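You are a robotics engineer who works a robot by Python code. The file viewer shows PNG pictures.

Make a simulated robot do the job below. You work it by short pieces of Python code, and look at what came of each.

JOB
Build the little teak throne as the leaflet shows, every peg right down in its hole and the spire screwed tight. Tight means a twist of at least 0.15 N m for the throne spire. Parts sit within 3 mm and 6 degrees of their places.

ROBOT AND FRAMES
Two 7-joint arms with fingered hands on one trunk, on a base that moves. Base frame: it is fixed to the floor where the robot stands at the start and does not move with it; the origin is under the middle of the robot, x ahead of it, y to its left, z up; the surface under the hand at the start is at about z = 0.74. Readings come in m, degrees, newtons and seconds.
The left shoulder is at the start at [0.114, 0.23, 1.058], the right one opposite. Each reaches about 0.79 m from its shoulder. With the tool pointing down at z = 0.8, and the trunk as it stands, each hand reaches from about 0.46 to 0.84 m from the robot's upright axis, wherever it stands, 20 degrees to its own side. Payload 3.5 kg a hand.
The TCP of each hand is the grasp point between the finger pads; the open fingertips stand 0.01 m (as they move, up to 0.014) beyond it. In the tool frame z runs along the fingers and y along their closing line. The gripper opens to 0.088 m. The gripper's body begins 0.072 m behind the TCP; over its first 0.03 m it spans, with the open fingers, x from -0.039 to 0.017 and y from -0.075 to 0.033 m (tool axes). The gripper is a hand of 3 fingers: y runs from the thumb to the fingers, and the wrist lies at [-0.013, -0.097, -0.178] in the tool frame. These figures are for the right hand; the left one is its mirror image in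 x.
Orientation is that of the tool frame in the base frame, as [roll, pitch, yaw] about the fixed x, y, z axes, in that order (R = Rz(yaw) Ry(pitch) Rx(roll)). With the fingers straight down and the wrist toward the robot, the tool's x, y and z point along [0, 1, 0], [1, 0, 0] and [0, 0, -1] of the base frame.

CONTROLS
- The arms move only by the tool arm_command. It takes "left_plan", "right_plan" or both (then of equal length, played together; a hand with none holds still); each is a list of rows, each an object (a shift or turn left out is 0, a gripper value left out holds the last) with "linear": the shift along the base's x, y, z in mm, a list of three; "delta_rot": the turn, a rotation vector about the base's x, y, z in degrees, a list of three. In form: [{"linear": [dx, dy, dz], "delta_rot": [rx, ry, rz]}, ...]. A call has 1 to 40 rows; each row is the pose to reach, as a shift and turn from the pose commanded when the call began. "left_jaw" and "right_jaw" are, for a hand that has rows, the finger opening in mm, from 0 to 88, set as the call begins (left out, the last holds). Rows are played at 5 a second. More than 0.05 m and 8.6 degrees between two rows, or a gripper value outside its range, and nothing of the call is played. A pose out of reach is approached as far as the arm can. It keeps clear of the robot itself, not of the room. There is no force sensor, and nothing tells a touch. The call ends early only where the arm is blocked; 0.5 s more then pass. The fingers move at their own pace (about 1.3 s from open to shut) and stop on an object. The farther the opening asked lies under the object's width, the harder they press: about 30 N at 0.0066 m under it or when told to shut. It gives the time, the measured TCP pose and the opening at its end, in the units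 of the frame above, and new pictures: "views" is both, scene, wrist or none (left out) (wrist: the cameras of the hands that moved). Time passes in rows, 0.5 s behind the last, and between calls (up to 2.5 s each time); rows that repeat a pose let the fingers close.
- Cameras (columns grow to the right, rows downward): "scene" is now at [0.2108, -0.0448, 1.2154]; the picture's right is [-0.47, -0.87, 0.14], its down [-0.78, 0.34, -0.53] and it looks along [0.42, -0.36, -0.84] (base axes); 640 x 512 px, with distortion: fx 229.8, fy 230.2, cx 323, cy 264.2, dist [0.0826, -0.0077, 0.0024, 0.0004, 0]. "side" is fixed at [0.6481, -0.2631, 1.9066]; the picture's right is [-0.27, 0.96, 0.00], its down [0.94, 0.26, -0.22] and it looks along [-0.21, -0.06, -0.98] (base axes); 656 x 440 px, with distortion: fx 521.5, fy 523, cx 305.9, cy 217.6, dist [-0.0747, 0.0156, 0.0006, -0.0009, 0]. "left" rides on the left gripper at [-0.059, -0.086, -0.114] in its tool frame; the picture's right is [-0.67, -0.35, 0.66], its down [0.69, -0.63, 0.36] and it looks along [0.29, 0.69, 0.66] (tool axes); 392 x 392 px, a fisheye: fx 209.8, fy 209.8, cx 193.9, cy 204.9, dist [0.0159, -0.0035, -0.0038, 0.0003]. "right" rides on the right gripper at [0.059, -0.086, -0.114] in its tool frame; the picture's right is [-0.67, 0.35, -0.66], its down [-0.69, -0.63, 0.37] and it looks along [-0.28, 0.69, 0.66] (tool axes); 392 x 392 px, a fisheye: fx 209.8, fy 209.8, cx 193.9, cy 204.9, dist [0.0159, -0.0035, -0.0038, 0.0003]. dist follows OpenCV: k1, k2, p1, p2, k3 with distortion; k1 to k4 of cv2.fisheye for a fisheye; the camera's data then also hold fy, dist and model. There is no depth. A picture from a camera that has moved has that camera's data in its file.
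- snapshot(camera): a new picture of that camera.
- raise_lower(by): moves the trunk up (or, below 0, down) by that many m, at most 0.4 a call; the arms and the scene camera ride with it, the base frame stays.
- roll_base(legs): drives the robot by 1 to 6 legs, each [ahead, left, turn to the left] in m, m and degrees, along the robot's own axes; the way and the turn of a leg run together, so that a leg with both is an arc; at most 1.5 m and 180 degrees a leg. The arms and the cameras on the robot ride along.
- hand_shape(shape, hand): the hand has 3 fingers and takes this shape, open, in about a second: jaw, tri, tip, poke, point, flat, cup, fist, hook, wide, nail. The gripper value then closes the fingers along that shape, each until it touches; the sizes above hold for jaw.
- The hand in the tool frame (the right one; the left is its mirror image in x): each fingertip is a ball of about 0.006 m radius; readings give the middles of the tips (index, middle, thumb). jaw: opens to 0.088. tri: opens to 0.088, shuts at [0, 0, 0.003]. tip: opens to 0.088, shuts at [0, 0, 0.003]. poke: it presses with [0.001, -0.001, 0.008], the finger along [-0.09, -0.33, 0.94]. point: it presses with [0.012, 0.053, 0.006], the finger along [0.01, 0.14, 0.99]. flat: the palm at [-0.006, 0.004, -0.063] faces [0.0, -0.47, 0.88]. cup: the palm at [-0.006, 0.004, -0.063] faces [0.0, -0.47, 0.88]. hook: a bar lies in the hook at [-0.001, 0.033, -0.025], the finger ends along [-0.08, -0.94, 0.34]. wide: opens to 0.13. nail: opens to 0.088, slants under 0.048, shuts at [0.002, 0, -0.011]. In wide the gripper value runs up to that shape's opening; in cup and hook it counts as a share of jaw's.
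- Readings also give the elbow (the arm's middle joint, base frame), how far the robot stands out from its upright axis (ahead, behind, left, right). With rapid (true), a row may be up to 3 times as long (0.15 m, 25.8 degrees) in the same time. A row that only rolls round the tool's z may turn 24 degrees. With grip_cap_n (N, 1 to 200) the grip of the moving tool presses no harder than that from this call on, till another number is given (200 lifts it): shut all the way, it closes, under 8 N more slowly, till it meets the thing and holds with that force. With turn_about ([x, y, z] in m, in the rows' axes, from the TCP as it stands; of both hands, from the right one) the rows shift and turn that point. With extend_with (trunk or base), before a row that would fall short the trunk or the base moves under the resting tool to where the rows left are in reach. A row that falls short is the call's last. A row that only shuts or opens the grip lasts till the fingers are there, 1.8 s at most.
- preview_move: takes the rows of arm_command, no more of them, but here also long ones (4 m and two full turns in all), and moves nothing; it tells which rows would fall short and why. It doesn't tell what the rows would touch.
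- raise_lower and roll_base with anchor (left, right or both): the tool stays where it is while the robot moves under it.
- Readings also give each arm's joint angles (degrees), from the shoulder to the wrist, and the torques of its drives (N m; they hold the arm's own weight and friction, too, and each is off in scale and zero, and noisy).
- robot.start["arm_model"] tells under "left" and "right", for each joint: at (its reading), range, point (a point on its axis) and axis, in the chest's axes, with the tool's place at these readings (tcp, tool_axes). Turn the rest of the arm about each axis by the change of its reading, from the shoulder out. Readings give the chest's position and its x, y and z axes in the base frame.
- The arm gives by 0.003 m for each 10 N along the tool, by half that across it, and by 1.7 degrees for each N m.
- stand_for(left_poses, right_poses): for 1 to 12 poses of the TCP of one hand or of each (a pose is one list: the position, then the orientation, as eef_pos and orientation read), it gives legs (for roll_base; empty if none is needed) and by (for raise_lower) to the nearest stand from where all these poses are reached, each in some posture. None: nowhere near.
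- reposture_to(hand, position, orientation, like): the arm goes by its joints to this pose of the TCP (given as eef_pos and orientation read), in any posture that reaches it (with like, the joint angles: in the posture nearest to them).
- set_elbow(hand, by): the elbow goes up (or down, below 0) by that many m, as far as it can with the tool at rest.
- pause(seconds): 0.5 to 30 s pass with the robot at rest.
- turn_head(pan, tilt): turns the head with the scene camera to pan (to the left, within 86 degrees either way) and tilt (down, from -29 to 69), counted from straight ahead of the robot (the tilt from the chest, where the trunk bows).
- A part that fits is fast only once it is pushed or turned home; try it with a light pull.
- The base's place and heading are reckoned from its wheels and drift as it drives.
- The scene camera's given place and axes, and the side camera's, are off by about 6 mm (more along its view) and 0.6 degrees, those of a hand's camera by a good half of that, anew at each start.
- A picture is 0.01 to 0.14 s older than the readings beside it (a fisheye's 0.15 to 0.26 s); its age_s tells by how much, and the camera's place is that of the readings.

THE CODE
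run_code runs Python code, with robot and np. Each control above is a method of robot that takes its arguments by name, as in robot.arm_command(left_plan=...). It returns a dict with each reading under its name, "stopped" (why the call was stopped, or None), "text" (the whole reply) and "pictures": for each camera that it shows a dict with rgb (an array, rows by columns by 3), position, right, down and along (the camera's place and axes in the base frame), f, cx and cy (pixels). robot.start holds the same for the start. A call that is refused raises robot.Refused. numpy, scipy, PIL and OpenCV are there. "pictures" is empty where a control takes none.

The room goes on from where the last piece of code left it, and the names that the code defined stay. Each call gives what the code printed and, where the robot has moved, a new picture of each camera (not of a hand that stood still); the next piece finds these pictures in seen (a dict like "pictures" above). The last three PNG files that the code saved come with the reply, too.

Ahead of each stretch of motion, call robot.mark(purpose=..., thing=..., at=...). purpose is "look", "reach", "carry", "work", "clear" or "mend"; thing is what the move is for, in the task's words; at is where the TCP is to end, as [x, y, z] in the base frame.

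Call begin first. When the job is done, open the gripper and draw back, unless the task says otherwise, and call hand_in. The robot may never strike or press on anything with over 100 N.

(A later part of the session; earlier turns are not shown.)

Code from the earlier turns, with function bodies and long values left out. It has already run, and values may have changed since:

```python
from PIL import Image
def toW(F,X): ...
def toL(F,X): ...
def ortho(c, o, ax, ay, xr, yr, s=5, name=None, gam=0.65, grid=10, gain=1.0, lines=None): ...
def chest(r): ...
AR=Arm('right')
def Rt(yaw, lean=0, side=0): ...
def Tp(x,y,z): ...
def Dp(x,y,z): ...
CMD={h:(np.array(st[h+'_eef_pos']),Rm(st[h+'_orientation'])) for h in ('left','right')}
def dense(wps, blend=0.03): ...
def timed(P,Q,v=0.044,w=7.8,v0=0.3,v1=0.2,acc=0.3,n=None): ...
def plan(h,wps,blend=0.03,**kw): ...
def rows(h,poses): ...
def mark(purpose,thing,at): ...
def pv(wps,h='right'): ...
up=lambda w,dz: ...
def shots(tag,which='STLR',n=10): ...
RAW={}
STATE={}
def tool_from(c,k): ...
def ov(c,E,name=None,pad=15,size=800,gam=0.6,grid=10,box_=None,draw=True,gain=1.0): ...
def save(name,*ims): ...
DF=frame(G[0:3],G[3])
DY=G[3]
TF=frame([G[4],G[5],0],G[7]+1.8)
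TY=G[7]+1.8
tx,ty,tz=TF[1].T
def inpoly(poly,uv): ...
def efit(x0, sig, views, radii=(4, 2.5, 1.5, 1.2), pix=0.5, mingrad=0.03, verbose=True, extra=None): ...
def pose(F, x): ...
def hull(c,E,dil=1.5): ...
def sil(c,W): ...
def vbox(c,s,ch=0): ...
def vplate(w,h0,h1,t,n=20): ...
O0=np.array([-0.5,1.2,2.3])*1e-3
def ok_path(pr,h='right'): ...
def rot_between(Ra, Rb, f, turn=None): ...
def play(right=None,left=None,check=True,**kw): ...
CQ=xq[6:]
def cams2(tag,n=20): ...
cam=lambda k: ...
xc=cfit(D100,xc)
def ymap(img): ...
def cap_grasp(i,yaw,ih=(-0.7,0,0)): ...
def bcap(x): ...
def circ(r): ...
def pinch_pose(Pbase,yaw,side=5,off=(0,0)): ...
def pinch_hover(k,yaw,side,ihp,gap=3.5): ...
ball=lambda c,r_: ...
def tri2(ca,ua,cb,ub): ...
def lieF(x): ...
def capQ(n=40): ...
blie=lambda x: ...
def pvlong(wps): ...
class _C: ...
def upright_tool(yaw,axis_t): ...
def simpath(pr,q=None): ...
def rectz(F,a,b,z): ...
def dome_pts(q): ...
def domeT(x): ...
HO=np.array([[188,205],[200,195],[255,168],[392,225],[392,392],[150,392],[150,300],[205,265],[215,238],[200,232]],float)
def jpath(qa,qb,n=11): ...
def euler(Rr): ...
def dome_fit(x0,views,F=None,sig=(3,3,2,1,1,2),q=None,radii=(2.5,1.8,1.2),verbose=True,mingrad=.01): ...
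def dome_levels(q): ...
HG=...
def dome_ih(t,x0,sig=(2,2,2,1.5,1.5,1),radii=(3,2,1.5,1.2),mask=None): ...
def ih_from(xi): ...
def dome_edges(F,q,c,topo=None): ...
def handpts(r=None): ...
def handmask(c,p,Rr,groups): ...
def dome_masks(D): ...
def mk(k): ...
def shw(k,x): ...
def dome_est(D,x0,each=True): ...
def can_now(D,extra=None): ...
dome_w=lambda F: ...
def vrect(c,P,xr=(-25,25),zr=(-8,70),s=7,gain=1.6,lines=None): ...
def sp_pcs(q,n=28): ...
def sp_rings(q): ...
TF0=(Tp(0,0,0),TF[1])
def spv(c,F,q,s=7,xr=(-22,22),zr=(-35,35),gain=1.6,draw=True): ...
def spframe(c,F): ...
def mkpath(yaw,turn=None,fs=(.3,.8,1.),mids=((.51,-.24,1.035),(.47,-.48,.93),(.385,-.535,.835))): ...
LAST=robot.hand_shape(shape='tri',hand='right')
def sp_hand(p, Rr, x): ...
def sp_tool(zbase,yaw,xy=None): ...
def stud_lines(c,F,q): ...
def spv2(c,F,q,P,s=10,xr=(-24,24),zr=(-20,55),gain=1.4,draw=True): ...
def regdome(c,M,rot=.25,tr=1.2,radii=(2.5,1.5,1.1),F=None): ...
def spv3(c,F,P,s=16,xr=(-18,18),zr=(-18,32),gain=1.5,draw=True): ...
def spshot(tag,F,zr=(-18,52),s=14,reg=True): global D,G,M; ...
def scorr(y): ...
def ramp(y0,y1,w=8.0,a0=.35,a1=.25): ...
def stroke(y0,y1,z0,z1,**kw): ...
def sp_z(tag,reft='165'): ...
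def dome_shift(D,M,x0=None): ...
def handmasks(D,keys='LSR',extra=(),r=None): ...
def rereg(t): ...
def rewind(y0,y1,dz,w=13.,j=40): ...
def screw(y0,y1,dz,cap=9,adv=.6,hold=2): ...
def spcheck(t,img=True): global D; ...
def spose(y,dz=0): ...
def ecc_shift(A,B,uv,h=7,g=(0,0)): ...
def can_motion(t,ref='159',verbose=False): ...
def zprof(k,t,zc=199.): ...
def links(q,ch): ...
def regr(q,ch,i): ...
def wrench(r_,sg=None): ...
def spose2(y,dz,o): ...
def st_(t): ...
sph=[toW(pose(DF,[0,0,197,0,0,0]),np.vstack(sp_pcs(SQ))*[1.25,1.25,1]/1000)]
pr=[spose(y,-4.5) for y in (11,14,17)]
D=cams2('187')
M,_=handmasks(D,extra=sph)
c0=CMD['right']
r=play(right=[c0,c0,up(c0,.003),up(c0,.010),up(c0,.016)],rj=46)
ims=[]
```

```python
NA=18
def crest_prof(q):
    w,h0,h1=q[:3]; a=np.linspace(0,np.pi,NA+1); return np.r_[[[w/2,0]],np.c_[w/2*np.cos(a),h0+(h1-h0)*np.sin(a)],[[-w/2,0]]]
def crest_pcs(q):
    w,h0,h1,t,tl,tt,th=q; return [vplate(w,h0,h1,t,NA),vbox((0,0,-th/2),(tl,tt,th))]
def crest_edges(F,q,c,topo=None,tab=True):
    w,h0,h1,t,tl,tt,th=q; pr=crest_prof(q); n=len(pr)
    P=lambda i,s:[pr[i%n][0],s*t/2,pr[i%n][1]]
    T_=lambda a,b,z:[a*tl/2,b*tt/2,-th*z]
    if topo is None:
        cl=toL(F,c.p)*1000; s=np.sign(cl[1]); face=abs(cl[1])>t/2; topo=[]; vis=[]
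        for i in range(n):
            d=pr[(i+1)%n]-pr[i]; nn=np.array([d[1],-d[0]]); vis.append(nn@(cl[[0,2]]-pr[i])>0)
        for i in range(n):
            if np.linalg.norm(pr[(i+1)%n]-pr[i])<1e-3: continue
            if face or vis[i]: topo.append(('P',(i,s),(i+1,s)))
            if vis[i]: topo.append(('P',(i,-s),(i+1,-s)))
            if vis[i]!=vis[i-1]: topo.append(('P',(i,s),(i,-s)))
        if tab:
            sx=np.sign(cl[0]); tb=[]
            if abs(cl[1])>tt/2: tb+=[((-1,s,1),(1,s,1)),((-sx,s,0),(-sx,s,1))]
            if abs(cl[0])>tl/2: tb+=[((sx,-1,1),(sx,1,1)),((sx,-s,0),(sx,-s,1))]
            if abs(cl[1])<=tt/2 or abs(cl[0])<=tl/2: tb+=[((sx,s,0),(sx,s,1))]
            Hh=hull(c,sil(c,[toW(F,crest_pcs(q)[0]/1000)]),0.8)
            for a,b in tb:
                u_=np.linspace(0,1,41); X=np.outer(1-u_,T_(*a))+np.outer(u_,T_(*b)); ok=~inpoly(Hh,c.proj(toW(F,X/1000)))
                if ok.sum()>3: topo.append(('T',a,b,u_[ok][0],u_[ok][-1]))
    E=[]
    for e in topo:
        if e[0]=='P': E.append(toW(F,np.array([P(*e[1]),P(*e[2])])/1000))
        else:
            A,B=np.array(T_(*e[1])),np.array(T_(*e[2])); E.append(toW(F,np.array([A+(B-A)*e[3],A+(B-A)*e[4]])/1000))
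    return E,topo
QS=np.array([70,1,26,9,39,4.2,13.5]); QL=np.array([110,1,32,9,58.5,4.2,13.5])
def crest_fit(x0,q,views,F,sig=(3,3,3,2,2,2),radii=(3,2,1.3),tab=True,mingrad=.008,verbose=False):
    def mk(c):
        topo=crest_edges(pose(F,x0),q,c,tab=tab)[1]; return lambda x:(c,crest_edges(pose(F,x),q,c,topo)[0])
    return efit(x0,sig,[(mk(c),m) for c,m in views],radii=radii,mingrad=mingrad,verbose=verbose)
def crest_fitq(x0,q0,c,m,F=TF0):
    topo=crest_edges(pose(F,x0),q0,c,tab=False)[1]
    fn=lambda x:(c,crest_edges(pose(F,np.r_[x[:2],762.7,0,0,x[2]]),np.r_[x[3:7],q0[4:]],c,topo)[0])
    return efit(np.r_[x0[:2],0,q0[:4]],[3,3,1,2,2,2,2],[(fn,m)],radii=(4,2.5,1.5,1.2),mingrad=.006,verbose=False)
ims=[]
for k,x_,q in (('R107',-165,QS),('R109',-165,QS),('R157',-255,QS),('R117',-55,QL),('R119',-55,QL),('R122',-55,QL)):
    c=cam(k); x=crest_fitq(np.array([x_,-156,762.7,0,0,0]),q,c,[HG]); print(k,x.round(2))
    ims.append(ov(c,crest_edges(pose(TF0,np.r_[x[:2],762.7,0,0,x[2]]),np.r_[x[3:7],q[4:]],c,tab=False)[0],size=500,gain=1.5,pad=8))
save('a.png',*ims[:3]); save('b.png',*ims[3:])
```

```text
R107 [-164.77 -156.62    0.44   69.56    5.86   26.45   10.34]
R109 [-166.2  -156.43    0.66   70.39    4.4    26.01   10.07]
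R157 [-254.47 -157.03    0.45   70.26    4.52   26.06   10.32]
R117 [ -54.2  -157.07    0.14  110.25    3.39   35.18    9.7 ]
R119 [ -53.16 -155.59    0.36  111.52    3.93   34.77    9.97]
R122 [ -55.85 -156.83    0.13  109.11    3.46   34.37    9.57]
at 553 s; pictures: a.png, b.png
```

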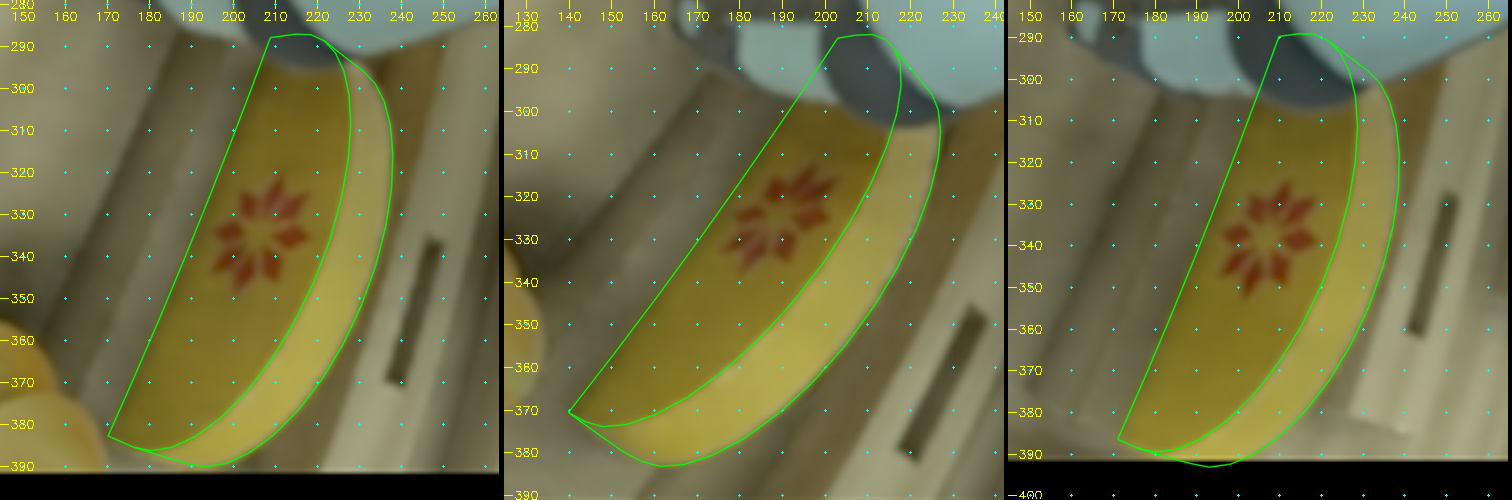

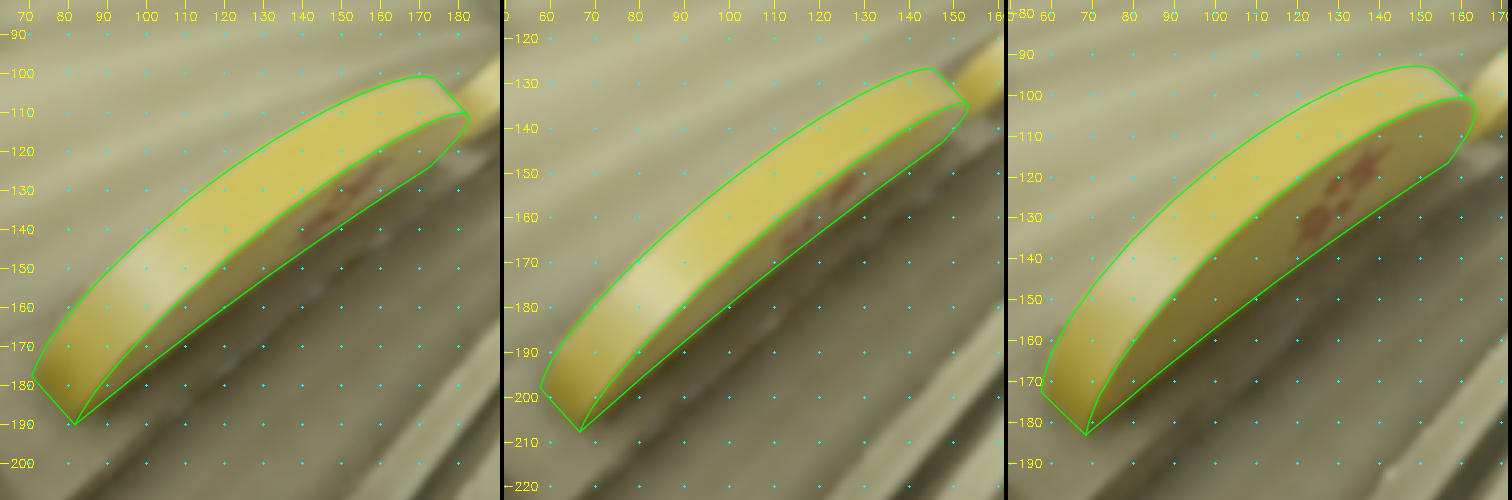

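```python
QS=np.array([70,4,26,10,39,4.2,13.5]); QL=np.array([110,4,34,10,58.5,4.2,13.5])
cand=[]
for k in RAW:
    if k[0] in 'LS' and 'R'+k[1:] in RAW:
        c=cam(k); p,Rr=tool_from(RAW['R'+k[1:]],'R'); P=p+Rr@np.array([-.012,-.07,-.095]); d=P-c.p; dist=np.linalg.norm(d); dl=Rr.T@d/dist; uv=c.proj(P[None])[0]
        if 30<uv[0]<c.img.shape[1]-30 and 30<uv[1]<c.img.shape[0]-30: cand.append((round(abs(float(dl[0])),3),k,round(float(dist),2),dl.round(2).tolist()))
cand.sort(reverse=True); print(cand[:16])
ims=[]
for _,k,_,_ in [cand[0],cand[3],cand[8]]:
    p,Rr=tool_from(RAW['R'+k[1:]],'R'); ims.append(ortho(cam(k),p-Rr[:,0]*.012,Rr[:,1],-Rr[:,2],(-130,50),(-20,170),s=2.9,gain=1.3))
save('a.png',*ims)
```

```text
[(0.996, 'S141', 0.27, [-1.0, 0.09, 0.03]), (0.967, 'S138', 0.27, [-0.97, 0.23, 0.12]), (0.966, 'S84', 0.32, [-0.97, -0.12, 0.23]), (0.963, 'S139', 0.27, [-0.96, 0.23, 0.14]), (0.96, 'S140', 0.28, [-0.96, 0.21, 0.18]), (0.958, 'L86', 0.75, [-0.96, 0.2, 0.2]), (0.957, 'S137', 0.27, [-0.96, 0.28, 0.06]), (0.953, 'L100', 0.88, [-0.95, 0.18, 0.24]), (0.91, 'L102', 0.25, [-0.91, -0.41, 0.06]), (0.889, 'S184', 0.31, [-0.89, 0.14, 0.44]), (0.889, 'S175', 0.31, [-0.89, 0.13, 0.44]), (0.886, 'L103', 0.25, [-0.89, -0.45, 0.12]), (0.884, 'L104', 0.25, [-0.88, -0.44, 0.15]), (0.877, 'L105', 0.25, [-0.88, -0.44, 0.19]), (0.857, 'S38', 0.43, [-0.86, -0.12, 0.5]), (0.854, 'S36', 0.41, [-0.85, -0.09, 0.51])]
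at 553 s; pictures: a.png
```

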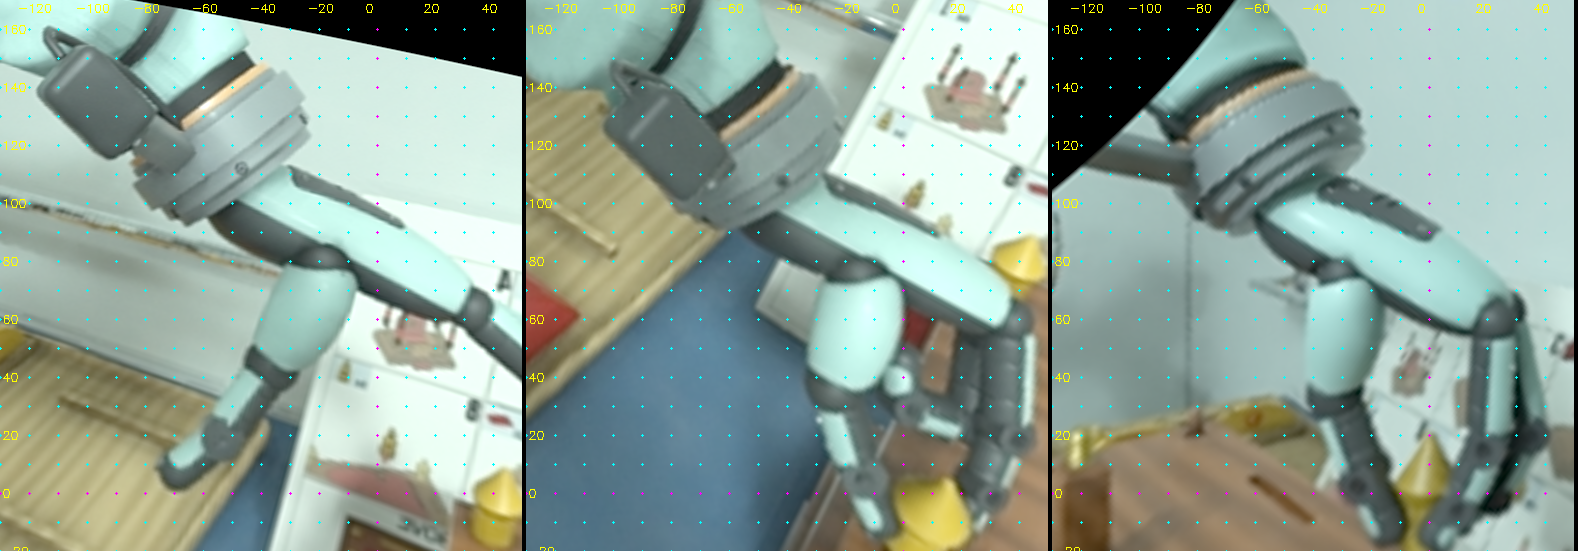

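```python
c0=CMD['right']; Rr=Rt(TY+90,0,-12); XG=Tp(70,-156.3,785.7)
g=XG-O0; print('body offset (tray)',(TF[1].T@(-Rr[:,2]*.1)*1000).round(1))
ex0=(c0[0]-c0[1][:,0]*.05+[0,0,.022],c0[1])
wps=[c0,ex0,(np.array([.52,-.24,1.02]),rot_between(c0[1],Rr,.4)),(np.array([.51,-.53,.90]),Rr),(g+[0,0,.06]-tx*.012,Rr),(g+[0,0,.024],Rr)]
pr=timed(*dense(wps,[.03,.1,.08,.025]),v0=.4,v1=.06); print(len(pr),ok_path(pr+[(g,Rr)]))
S_=simpath(pr)
for s_ in S_: print((toL(DF,s_[:3])*1000).round(0),(toL(TF,s_[:3])*1000).round(0),s_[3:6].round(3),s_[6:].round(0))
Rb=Rt(DY,0,-12)
pv([pr[5],pr[10],pr[-1],(g,Rr),(g+[0,0,.06]-tx*.03,Rr),(np.array([.50,-.45,.95]),rot_between(Rr,Rb,.3)),(np.array([.54,-.22,1.03]),rot_between(Rr,Rb,.8)),(Dp(75,0,240),Rb),(Dp(75,0,176),Rb)])
```

```text
body offset (tray) [-20.8   0.   97.8]
20 (False, 'right hand would fall short: row 17, 18, 19, 20, 21 (row 17: the arm is stretched; short by 0.013 m and 0.0 degrees; the last pose is in reach with the trunk moved by -0.1 m; with extend_with the robot looks for a place from which the rows are in reach)')
[  9. -11. 232.] [-164.  404. 1012.] [ 0.363 -0.348  1.186] [126.  57. -78. 115. 108. -90. 100.   0.]
[ 25. -31. 242.] [-150.  383. 1023.] [ 0.353 -0.368  1.184] [125.  62. -77. 115. 110. -90.  95.   0.]
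[ 44. -65. 246.] [-134.  347. 1027.] [ 0.334 -0.403  1.173] [122.  69. -74. 117. 111. -88.  85.   0.]
[  63. -105.  244.] [-119.  306. 1025.] [ 0.309 -0.438  1.158] [117.  77. -71. 119. 112. -84.  71.   0.]
[  81. -144.  242.] [-105.  266. 1023.] [ 0.28  -0.467  1.147] [112.  85. -68. 119. 114. -79.  56.   0.]
[  99. -182.  236.] [ -91.  225. 1017.] [ 0.249 -0.488  1.139] [107.  92. -66. 118. 118. -75.  40.   0.]
[ 115. -221.  227.] [ -78.  186. 1007.] [ 0.22  -0.502  1.134] [102.  98. -65. 116. 123. -70.  23.   0.]
[ 130. -258.  214.] [-66. 147. 994.] [ 0.196 -0.51   1.132] [ 97. 103. -65. 113. 130. -67.   5.   0.]
[ 145. -296.  198.] [-55. 108. 979.] [ 0.177 -0.515  1.132] [ 92. 106. -66. 109. 137. -65. -12.   0.]
[ 159. -333.  182.] [-45.  70. 962.] [ 0.166 -0.517  1.131] [ 89. 108. -68. 104. 145. -65. -28.   0.]
[ 174. -371.  165.] [-34.  31. 946.] [ 0.163 -0.518  1.129] [ 86. 109. -71.  97. 153. -67. -44.   0.]
[ 188. -408.  149.] [-23.  -7. 929.] [ 0.166 -0.519  1.125] [ 84. 108. -73.  89. 160. -72. -57.   0.]
[ 203. -444.  132.] [-11. -44. 912.] [ 0.174 -0.526  1.088] [ 41. 102. -27.  78. 161. -84. -60.   0.]
[ 222. -478.  114.] [  4. -80. 894.] [ 0.192 -0.526  1.059] [ 44.  95. -26.  66. 160. -95. -64.   0.]
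[ 244. -507.   94.] [  24. -112.  875.] [ 0.223 -0.516  1.034] [  52.   87.  -29.   50.  158. -106.  -67.    0.]
[ 265. -530.   77.] [  43. -136.  858.] [ 0.273 -0.492  1.024] [  66.   78.  -32.   27.  154. -117.  -71.    0.]
[ 281. -546.   61.] [  57. -153.  842.] [ 0.325 -0.453  1.039] [  81.   69.  -36.    5.  148. -125.  -81.   18.]
[ 290. -549.   44.] [  65. -157.  824.] [ 0.318 -0.459  1.028] [  76.   69.  -26.    5.  140. -123.  -81.   29.]
[ 294. -548.   32.] [  69. -157.  812.] [ 0.315 -0.461  1.028] [  75.   68.   -4.    5.  119. -122.  -83.   30.]
[ 295. -548.   27.] [  71. -157.  807.] [ 0.302 -0.472  1.043] [  77.   69.   34.    5.   75. -116.  -90.   28.]
right hand would fall short: row 3, 4, 5 (row 3: the arm is stretched; short by 0.032 m and 2.0 degrees; another posture of the arm reaches the last pose; with extend_with the robot looks for a place from which the rows are in reach)
at 553 s; pictures: scene, side
```

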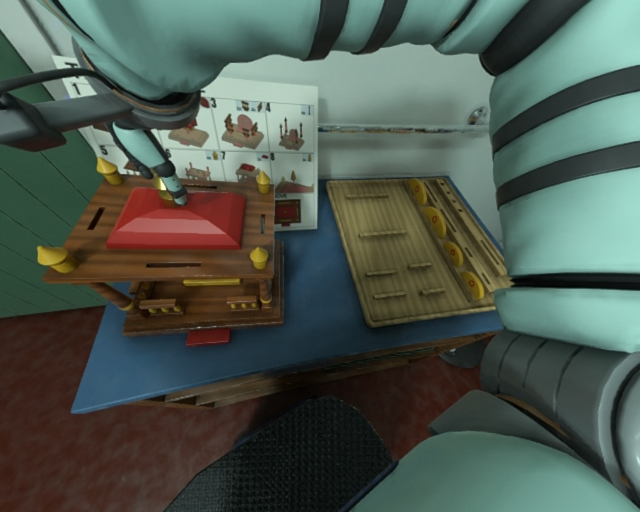

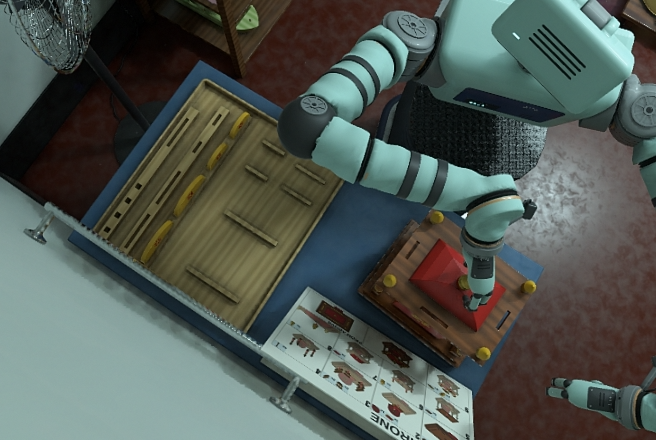

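```python
def pvt(wps):
    t=robot.preview_move(right_plan=rows('right',wps))['text'].split('\n')[0]; return t[:130]
for yaw,sd,xo in ((TY+90,-22,65),(TY+90,-30,70),(TY+90,-20,52),(TY-90,12,50),(TY-90,16,56),(TY-90,20,62),(TY-90,25,70)):
    Rr=Rt(yaw,0,sd); g=Tp(xo,-156.3,785.7)-O0; Rb=Rt(DY,0,sd); yo=(70-xo)*(1 if yaw>0 else -1)
    a=[ex0,(np.array([.52,-.24,1.02]),rot_between(c0[1],Rr,.4)),(np.array([.50,-.50,.90]),Rr),(g+[0,0,.04]-tx*.012,Rr),(g,Rr),(g+[0,0,.04]-tx*.012,Rr),(np.array([.50,-.45,.95]),rot_between(Rr,Rb,.3)),(np.array([.54,-.22,1.03]),rot_between(Rr,Rb,.8))]
    print(round(yaw),sd,xo,'back:',pvt(a+[(Dp(75,yo,230),Rb),(Dp(75,yo,174),Rb)]))
    print('         front:',pvt(a+[(Dp(-75,yo,230),Rb),(Dp(-75,yo,174),Rb)]))
    S_=simpath(timed(*dense([c0]+a+[(Dp(75,yo,230),Rb),(Dp(75,yo,174),Rb)],.03))); i=np.argmin(S_[:,2]); print('    ',S_[i,6:].round(0),S_[-1,6:].round(0))
```

```text
72 -22 65 back: every row is in reach
         front: every row is in reach
     [ 133.  110. -144.   80.  161.  -52.  -99.   97.] [ 146.   25. -119.   82.  133.  -99.  119.    0.]
72 -30 70 back: every row is in reach
         front: every row is in reach
     [ 134.  112. -144.   82.  161.  -47. -107.   90.] [ 142.   22. -116.   77.  136. -112.  120.    0.]
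72 -20 52 back: every row is in reach
         front: every row is in reach
     [ 133.  110. -144.   81.  161.  -54.  -98.   95.] [ 146.   23. -120.   80.  133.  -97.  118.    0.]
-108 12 50 back: right hand would fall short: row 3 (row 3: joint 3, 7 at its end (1 is at the shoulder); short by 0.042 m and 11.0 degrees; anothe
         front: right hand would fall short: row 3 (row 3: joint 3, 7 at its end (1 is at the shoulder); short by 0.042 m and 11.0 degrees; anothe
     [ 120.   85. -141.   79.  101.  -72.  153.    0.] [ 143.   51. -114.  111.  101.  -74.  139.    0.]
-108 16 56 back: right hand would fall short: row 3 (row 3: joint 3, 7 at its end (1 is at the shoulder); short by 0.071 m and 19.0 degrees; anothe
         front: right hand would fall short: row 3 (row 3: joint 3, 7 at its end (1 is at the shoulder); short by 0.071 m and 19.0 degrees; anothe
     [ 120.   85. -142.   80.   96.  -69.  157.    0.] [ 143.   52. -114.  113.   97.  -70.  142.    0.]
-108 20 62 back: right hand would fall short: row 3, 4 (row 3: joint 3, 7 at its end (1 is at the shoulder); short by 0.09 m and 25.0 degrees; anot
         front: right hand would fall short: row 3, 4 (row 3: joint 3, 7 at its end (1 is at the shoulder); short by 0.09 m and 25.0 degrees; anot
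     [ 120.   85. -143.   81.   91.  -66.  161.    0.] [ 143.   53. -115.  114.   92.  -66.  145.    0.]
-108 25 70 back: right hand would fall short: row 3, 4 (row 3: joint 7 at its end (1 is at the shoulder); short by 0.123 m and 33.0 degrees; anothe
         front: right hand would fall short: row 3, 4, 10 (row 3: joint 7 at its end (1 is at the shoulder); short by 0.123 m and 33.0 degrees; an
     [ 119.   85. -143.   82.   85.  -62.  168.    0.] [ 143.   53. -116.  115.   86.  -62.  150.    0.]
at 553 s; pictures: scene, side
```

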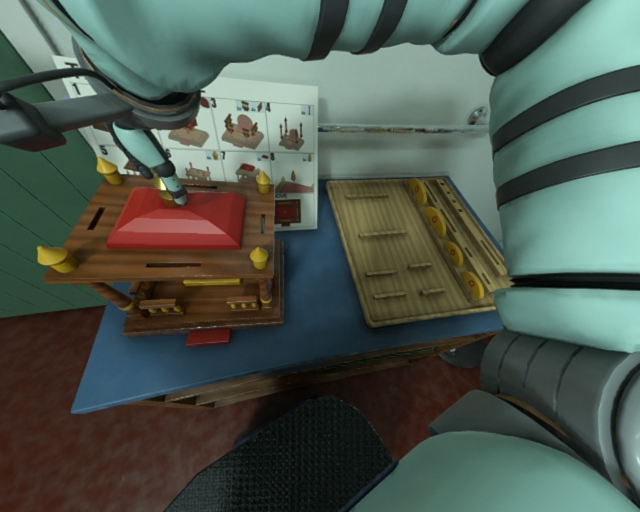

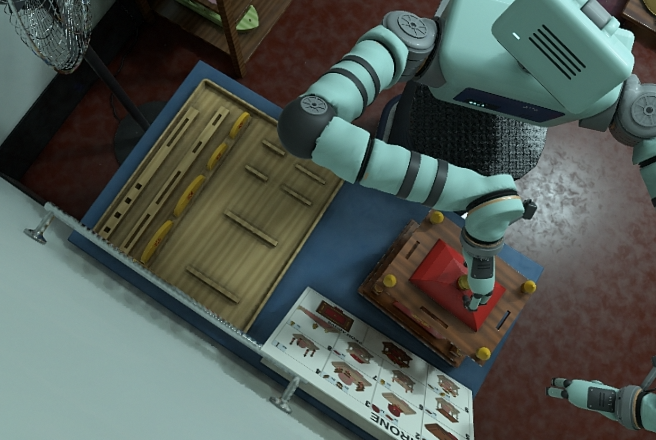

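```python
Rr=Rt(TY+90,0,-25); XG=Tp(69,-156.3,784.5); g=XG-O0
wps=[c0,ex0,(np.array([.52,-.24,1.02]),rot_between(c0[1],Rr,.35)),(np.array([.51,-.52,.90]),rot_between(c0[1],Rr,.9)),(g+[0,0,.06]-tx*.012,Rr),(g+[0,0,.026],Rr)]
pr=timed(*dense(wps,[.03,.1,.08,.025]),v0=.4,v1=.06); print(len(pr),ok_path(pr+[(g,Rr)]))
S_=simpath(pr+[(g,Rr)])
for s_ in S_[::2]: print((toL(DF,s_[:3])*1000).round(0),(toL(TF,s_[:3])*1000).round(0),s_[3:6].round(3),s_[6:].round(0))
print(S_[-1,6:].round(0))
```

```text
20 (True, 'every row is in reach')
[  9. -11. 232.] [-164.  404. 1012.] [ 0.363 -0.348  1.186] [126.  57. -78. 115. 108. -90. 100.   0.]
[ 44. -65. 246.] [-134.  348. 1027.] [ 0.335 -0.401  1.175] [123.  68. -75. 117. 110. -88.  86.   0.]
[  81. -142.  242.] [-105.  267. 1023.] [ 0.281 -0.464  1.15 ] [114.  84. -69. 121. 111. -81.  61.   0.]
[ 114. -219.  227.] [ -79.  187. 1007.] [ 0.216 -0.503  1.137] [103.  98. -66. 120. 115. -69.  30.   0.]
[ 144. -294.  198.] [-56. 110. 978.] [ 0.162 -0.516  1.136] [ 94. 109. -68. 116. 125. -57.  -6.   0.]
[ 173. -369.  163.] [-35.  33. 944.] [ 0.136 -0.518  1.137] [ 89. 114. -76. 107. 142. -52. -45.   0.]
[ 202. -441.  129.] [-12. -42. 910.] [ 0.142 -0.52   1.13 ] [ 91. 113. -88.  92. 161. -57. -77.   0.]
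[ 244. -505.   92.] [  23. -109.  873.] [ 0.143 -0.522  1.118] [ 142.  113. -144.   82.  161.  -60.  -91.   38.]
[ 280. -545.   61.] [  56. -152.  842.] [ 0.147 -0.522  1.12 ] [ 138.  112. -144.   79.  161.  -56.  -99.   81.]
[ 293. -549.   32.] [  68. -157.  813.] [ 0.158 -0.52   1.124] [ 133.  109. -144.   80.  161.  -50. -102.   99.]
[ 294. -548.    2.] [  70. -157.  782.] [ 0.292 -0.476  0.991] [  64.   71.  -43.   12.  161. -101. -102.    2.]
[  64.   71.  -43.   12.  161. -101. -102.    2.]
at 553 s; pictures: scene, side
```

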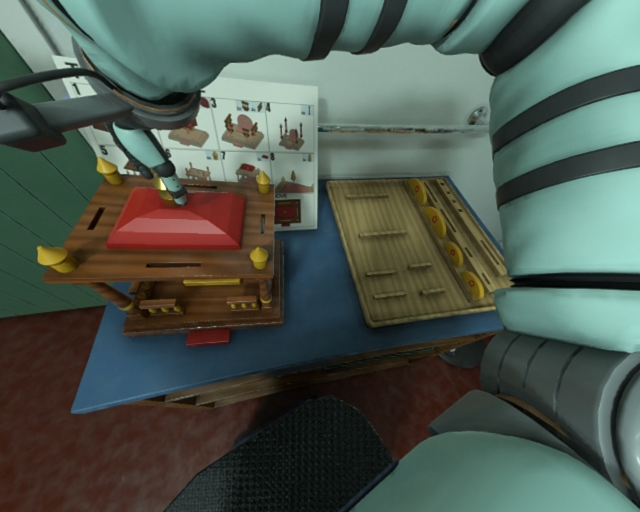

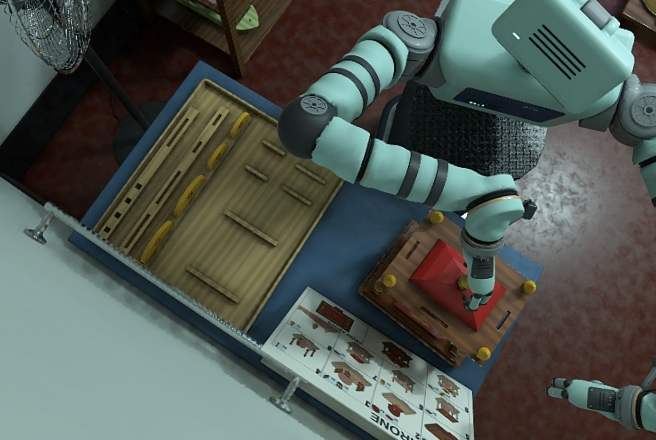

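```python
for sd in (-25,-30,-35):
    Rr=Rt(TY+90,0,sd); XG=Tp(67,-156.3,784.5); g=XG-O0; out=[]
    wps=[c0,ex0,(np.array([.52,-.24,1.02]),rot_between(c0[1],Rr,.35)),(np.array([.51,-.52,.90]),rot_between(c0[1],Rr,.9)),(g+[0,0,.06]-tx*.012,Rr),(g+[0,0,.026],Rr)]
    pr=timed(*dense(wps,[.03,.1,.08,.025]),v0=.4,v1=.06)
    for e in (.005,.012,.02,.03): out.append(ok_path(pr+[(g,Rr),(g+tx*e-ty*e*.5,Rr)])[0])
    q,e=AR.ik(g,Rr,np.array([64,71,-43,25,155,-101,-102.]),chest(LAST)); print(sd,out,q.round(0),round(e*1000,1))
```

```text
-25 [False, False, False, False] [  65.   71.  -43.   11.  161. -102. -102.] 0.7
-30 [True, True, False, False] [  51.   78.  -35.   31.  161.  -88. -105.] 0.1
-35 [True, True, True, False] [  42.   80.  -29.   40.  161.  -80. -110.] 0.0
at 553 s; pictures: scene, side
```

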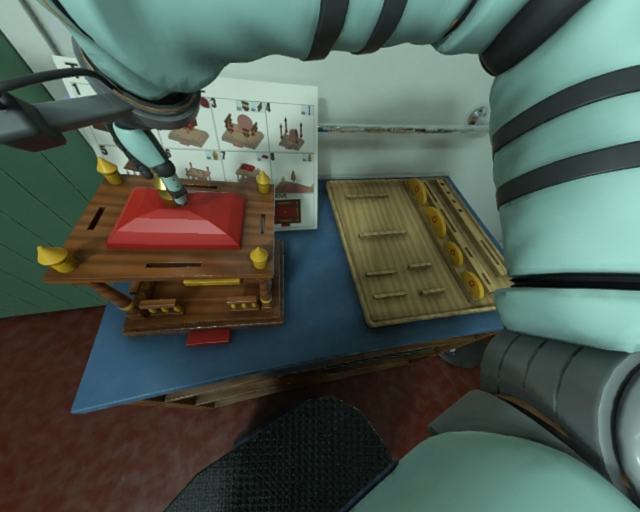

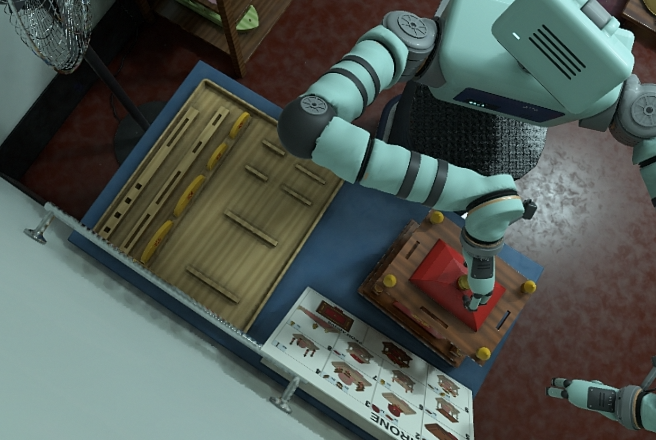

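```python
Rr=Rt(TY+90,0,-31); XG=Tp(67,-156.3,784.5); g=XG-O0
wps=[c0,ex0,(np.array([.52,-.24,1.02]),rot_between(c0[1],Rr,.35)),(np.array([.51,-.52,.90]),rot_between(c0[1],Rr,.9)),(g+[0,0,.06]-tx*.012,Rr),(g+[0,0,.022],Rr)]
pr=timed(*dense(wps,[.03,.1,.08,.025]),v0=.4,v1=.04); print(len(pr),ok_path(pr+[(g,Rr)]))
mark('reach','long crest',XG+[0,0,.022]); r=play(right=pr); print(r['right_joint angles'],r['right_elbow'])
C=shots('189','SR',15); c=C['R']
x=crest_fit(np.array([70,-156.3,762.7,0,0,.3]),QL,[(c,[HO])],TF0,sig=(4,4,.8,.3,.3,.7),radii=(5,3,2,1.3),tab=False); print(x.round(2))
save('a.png',ov(c,crest_edges(pose(TF0,x),QL,c,tab=False)[0],size=700,gain=1.5,pad=12))
p,Rr_=tool_from(RAW['R189'],'R'); print('tcp tray',(toL(TF0,p)*1000).round(1))
```

```text
20 (True, 'every row is in reach')
t=558.5 right pos [ 0.5554 -0.6309  0.8051] err [ 1.4 -1.1  0.9] rot [ 0.    0.   -0.14] w 46.3 tq [8.58, 13.16, 2.27, 4.09, 0.29, 0.3, 0.02] stop None
[44.9, 63.4, 26.9, 39.9, 114.2, -111.1, -84.5] [0.2469, -0.4891, 0.9347]
[  71.23 -153.06  761.92   -0.16    0.05    1.17]
tcp tray [  69.3 -156.6  803.1]
at 558 s; pictures: scene, right, side, a.png
```

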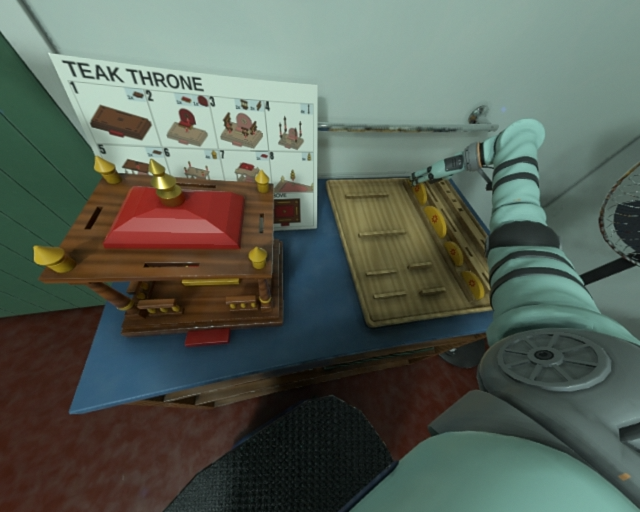

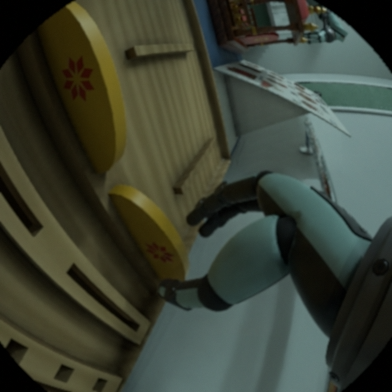

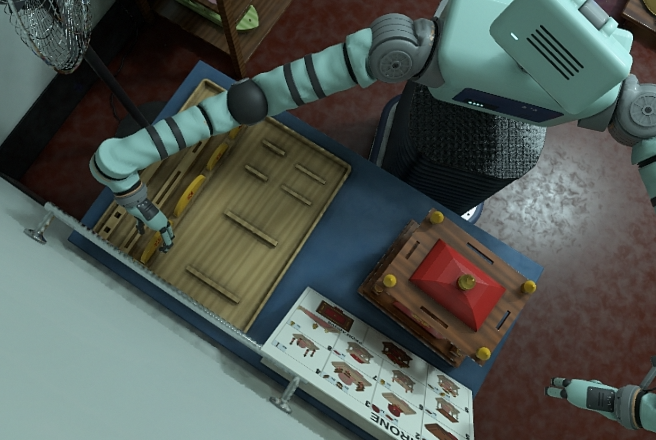

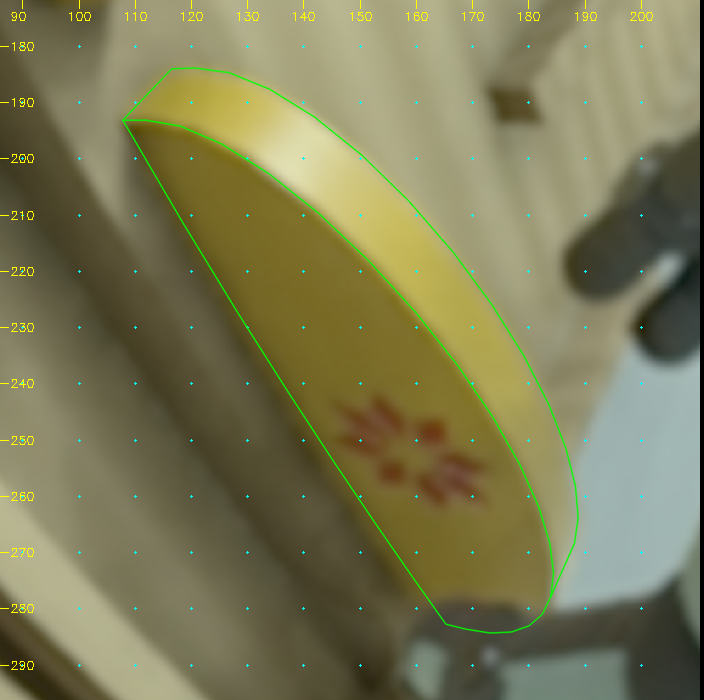

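```python
def crest_ih(F,p,Rr): return (Rr.T@(F[0]-p)*1000)
Fc=pose(TF0,x); tgtp=toW(Fc,np.array([[-.002,-.001,.0218]]))[0]
d=tgtp-p; w=(CMD['right'][0]+d,CMD['right'][1]); mark('reach','long crest',tgtp)
r=play(right=plan('right',[w],v=.008,v1=.1),rj=20); print(r['right_fingertips'])
C=shots('190','R',15); c=C['R']; p,Rr_=tool_from(RAW['R190'],'R')
def rmask(t,r=None):
    D_={'R':cam('R'+t)}; D_['R'].nom=RAW['R'+t]; return handmasks(D_,keys='R',r=r)[0]['R']
x=crest_fit(x,QL,[(c,rmask('190'))],TF0,sig=(4,4,1.5,.3,.3,.7),radii=(4,3,2,1.3),tab=False); print(x.round(2),'tcp in crest',(toL(pose(TF0,x),p)*1000).round(1))
save('a.png',ov(c,crest_edges(pose(TF0,x),QL,c,tab=False)[0],size=700,gain=1.5,pad=12))
```

```text
t=560.2 right pos [ 0.5529 -0.6254  0.7863] err [-1.9  1.9  1.5] rot [-0.08  0.03 -0.09] w 15.8 tq [8.35, 12.82, 2.14, 3.88, 0.18, 0.38, -0.03] stop None
[[0.0066, 0.0116, 0.0032], [-0.0067, 0.0123, 0.0015], [-0.0008, -0.0085, 0.0003]]
[  70.1  -154.18  761.75   -0.2     0.16    0.05] tcp in crest [-2.5  0.3 22.5]
at 560 s; pictures: scene, right, side, a.png
```

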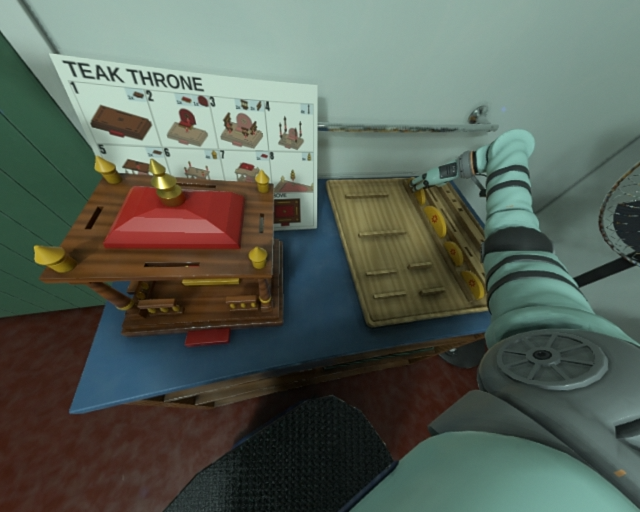

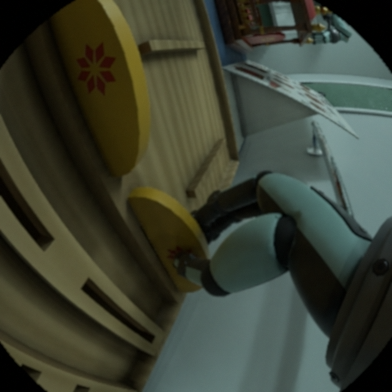

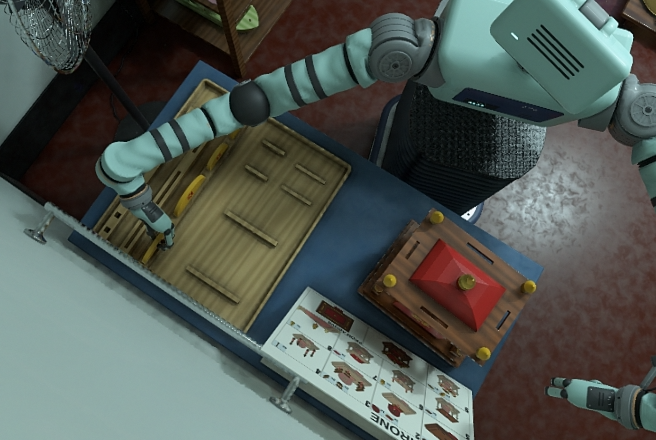

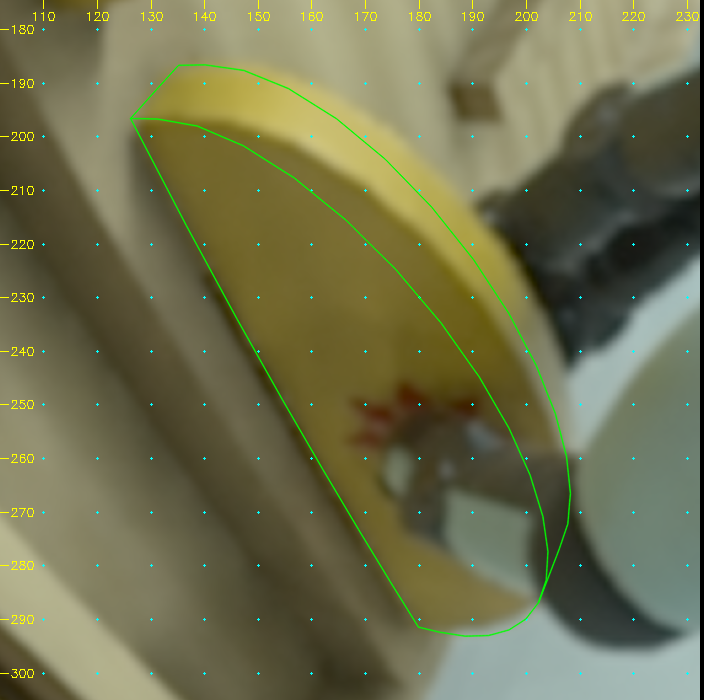

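```python
print(LAST['text'])
x=crest_fit(np.array([70.1,-154.2,761.8,-6,0,0]),QL,[(c,rmask('190'))],TF0,sig=(4,4,1.5,6,1,1),radii=(4,3,2,1.3),tab=False); print(x.round(2),'tcp in crest',(toL(pose(TF0,x),p)*1000).round(1))
T_=np.array(LAST['right_fingertips']); 
def ball(c,P,r=.006):
    d=P-c.p; d/=np.linalg.norm(d); a=np.cross(d,[0,0,1]); a/=np.linalg.norm(a); b=np.cross(d,a); t=np.linspace(0,2*np.pi,20); return P+r*(np.outer(np.cos(t),a)+np.outer(np.sin(t),b))
E=crest_edges(pose(TF0,x),QL,c,tab=False)[0]+[(ball(c,p+Rr_@t),(0,255,255)) for t in T_]+[(ball(c,p+Rr_@np.array([0,-.016,.002])),(255,0,255))]
c2=cam('R189'); p2,R2=tool_from(RAW['R189'],'R')
save('a.png',ov(c,E,size=750,gain=1.7,box_=(120,180,250,310)),ov(c2,[(ball(c2,p2+R2@t),(0,255,255)) for t in np.array(STATE['189'][0]['right_fingertips'])],size=750,gain=1.7,box_=(120,180,250,310)))
print(wrench(LAST)[:2], wrench(STATE['189'][0])[:2])
```

```text
time: 560.2
left_eef_pos: [0.6292, 0.1996, 0.9727]
left_orientation: [179.8, -0.1, 7.4]
left_gripper_width: 0.0102
left_shape: jaw
left_fingertips: [[-0.0052, 0.0102, 0.0045], [0.0089, 0.0112, 0.0033], [0.0005, -0.0119, 0.0015]]
left_joint angles: [90.8, 55.8, -39.6, 66.5, 142.1, -110.5, -13.4]
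left_joint torques: [15.25, 4.51, 5.08, 1.37, 0.32, 0.27, 0.02]
left_elbow: [0.3787, 0.3923, 1.0426]
right_eef_pos: [0.5529, -0.6254, 0.7863]
right_orientation: [-179.9, 31.0, 162.4]
right_gripper_width: 0.0158
right_shape: tri
right_fingertips: [[0.0066, 0.0116, 0.0032], [-0.0067, 0.0123, 0.0015], [-0.0008, -0.0085, 0.0003]]
right_joint angles: [43.4, 61.7, 27.3, 40.3, 113.0, -109.0, -86.7]
right_joint torques: [8.35, 12.82, 2.14, 3.88, 0.18, 0.38, -0.03]
right_elbow: [0.2475, -0.4883, 0.9241]
right joints allow a turn about the tool's z of: [270.0, -30.0]
trunk travel left (down, up): [-0.124, 0.331]
robot x, y, heading: [0.0011, 0.001, -0.2]
stands out: [0.682, 0.238, 0.465, 0.749]
chest position: [0.0599, -0.001, 1.0368]
chest axes: [[0.9578, 0.0002, -0.2875], [0.0, 1.0, 0.0008], [0.2875, -0.0008, 0.9578]]
head pan, tilt: [-29.4, 43.1]
[  68.99 -156.75  763.59  -13.37    0.52   -0.15] tcp in crest [-1.5 -1.9 20.8]
(array([ 1.43, -0.95, -0.9 , -0.02,  0.13,  0.03]), array([ 0.34,  0.  , -0.52, -0.3 , -0.2 ,  0.02, -0.01])) (array([ 0.14, -0.02,  0.35, -0.04,  0.14,  0.  ]), array([ 0.51,  0.31, -0.39, -0.07, -0.09, -0.07,  0.04]))
at 560 s; pictures: a.png
```

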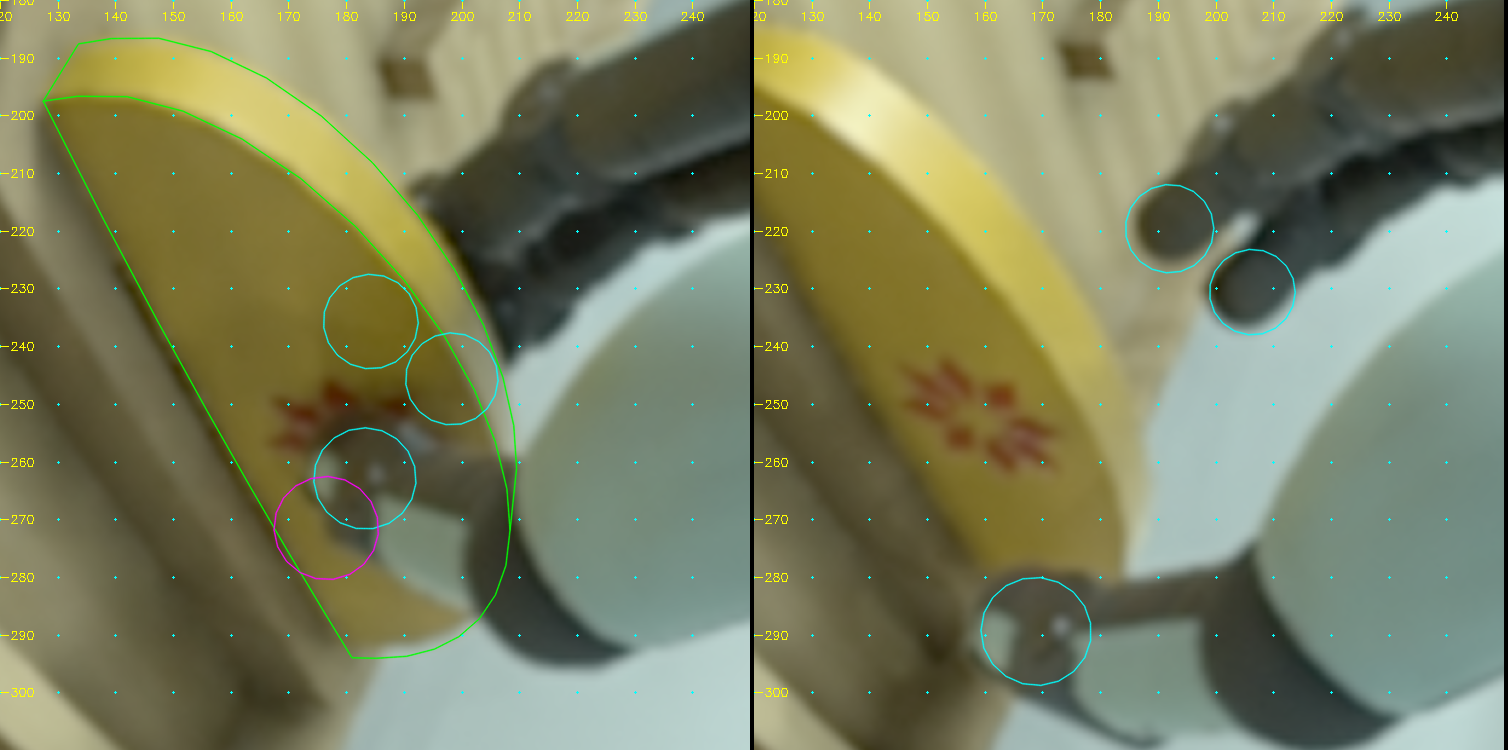

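```python
mark('mend','long crest',p); r=play(right=[CMD['right']]*2,rj=26,grip_cap_n=7); print(r['right_fingertips'])
C=shots('191','R',15); c=C['R']; p,Rr_=tool_from(RAW['R191'],'R')
x=crest_fit(np.array([70.1,-154.8,762,0,0,0]),QL,[(c,rmask('191'))],TF0,sig=(4,4,1.5,4,1,1),radii=(4,3,2,1.3),tab=False); print(x.round(2),'tcp in crest',(toL(pose(TF0,x),p)*1000).round(1))
save('a.png',ov(c,crest_edges(pose(TF0,x),QL,c,tab=False)[0]+[(ball(c,p+Rr_@t),(0,255,255)) for t in np.array(r['right_fingertips'])],size=750,gain=1.7,box_=(110,175,240,305)))
```

```text
t=561.5 right pos [ 0.5533 -0.6255  0.7859] err [-1.5  1.8  1.1] rot [ 0.    0.   -0.14] w 27.3 tq [8.15, 13.5, 2.35, 4.17, 0.28, 0.36, -0.02] stop None
[[0.0076, 0.0193, 0.0029], [-0.0083, 0.0189, 0.0033], [0.0008, -0.0199, 0.0024]]
[  69.72 -156.38  762.85   -1.45    0.44    0.33] tcp in crest [-1.8  2.1 21. ]
at 562 s; pictures: scene, right, side, a.png
```

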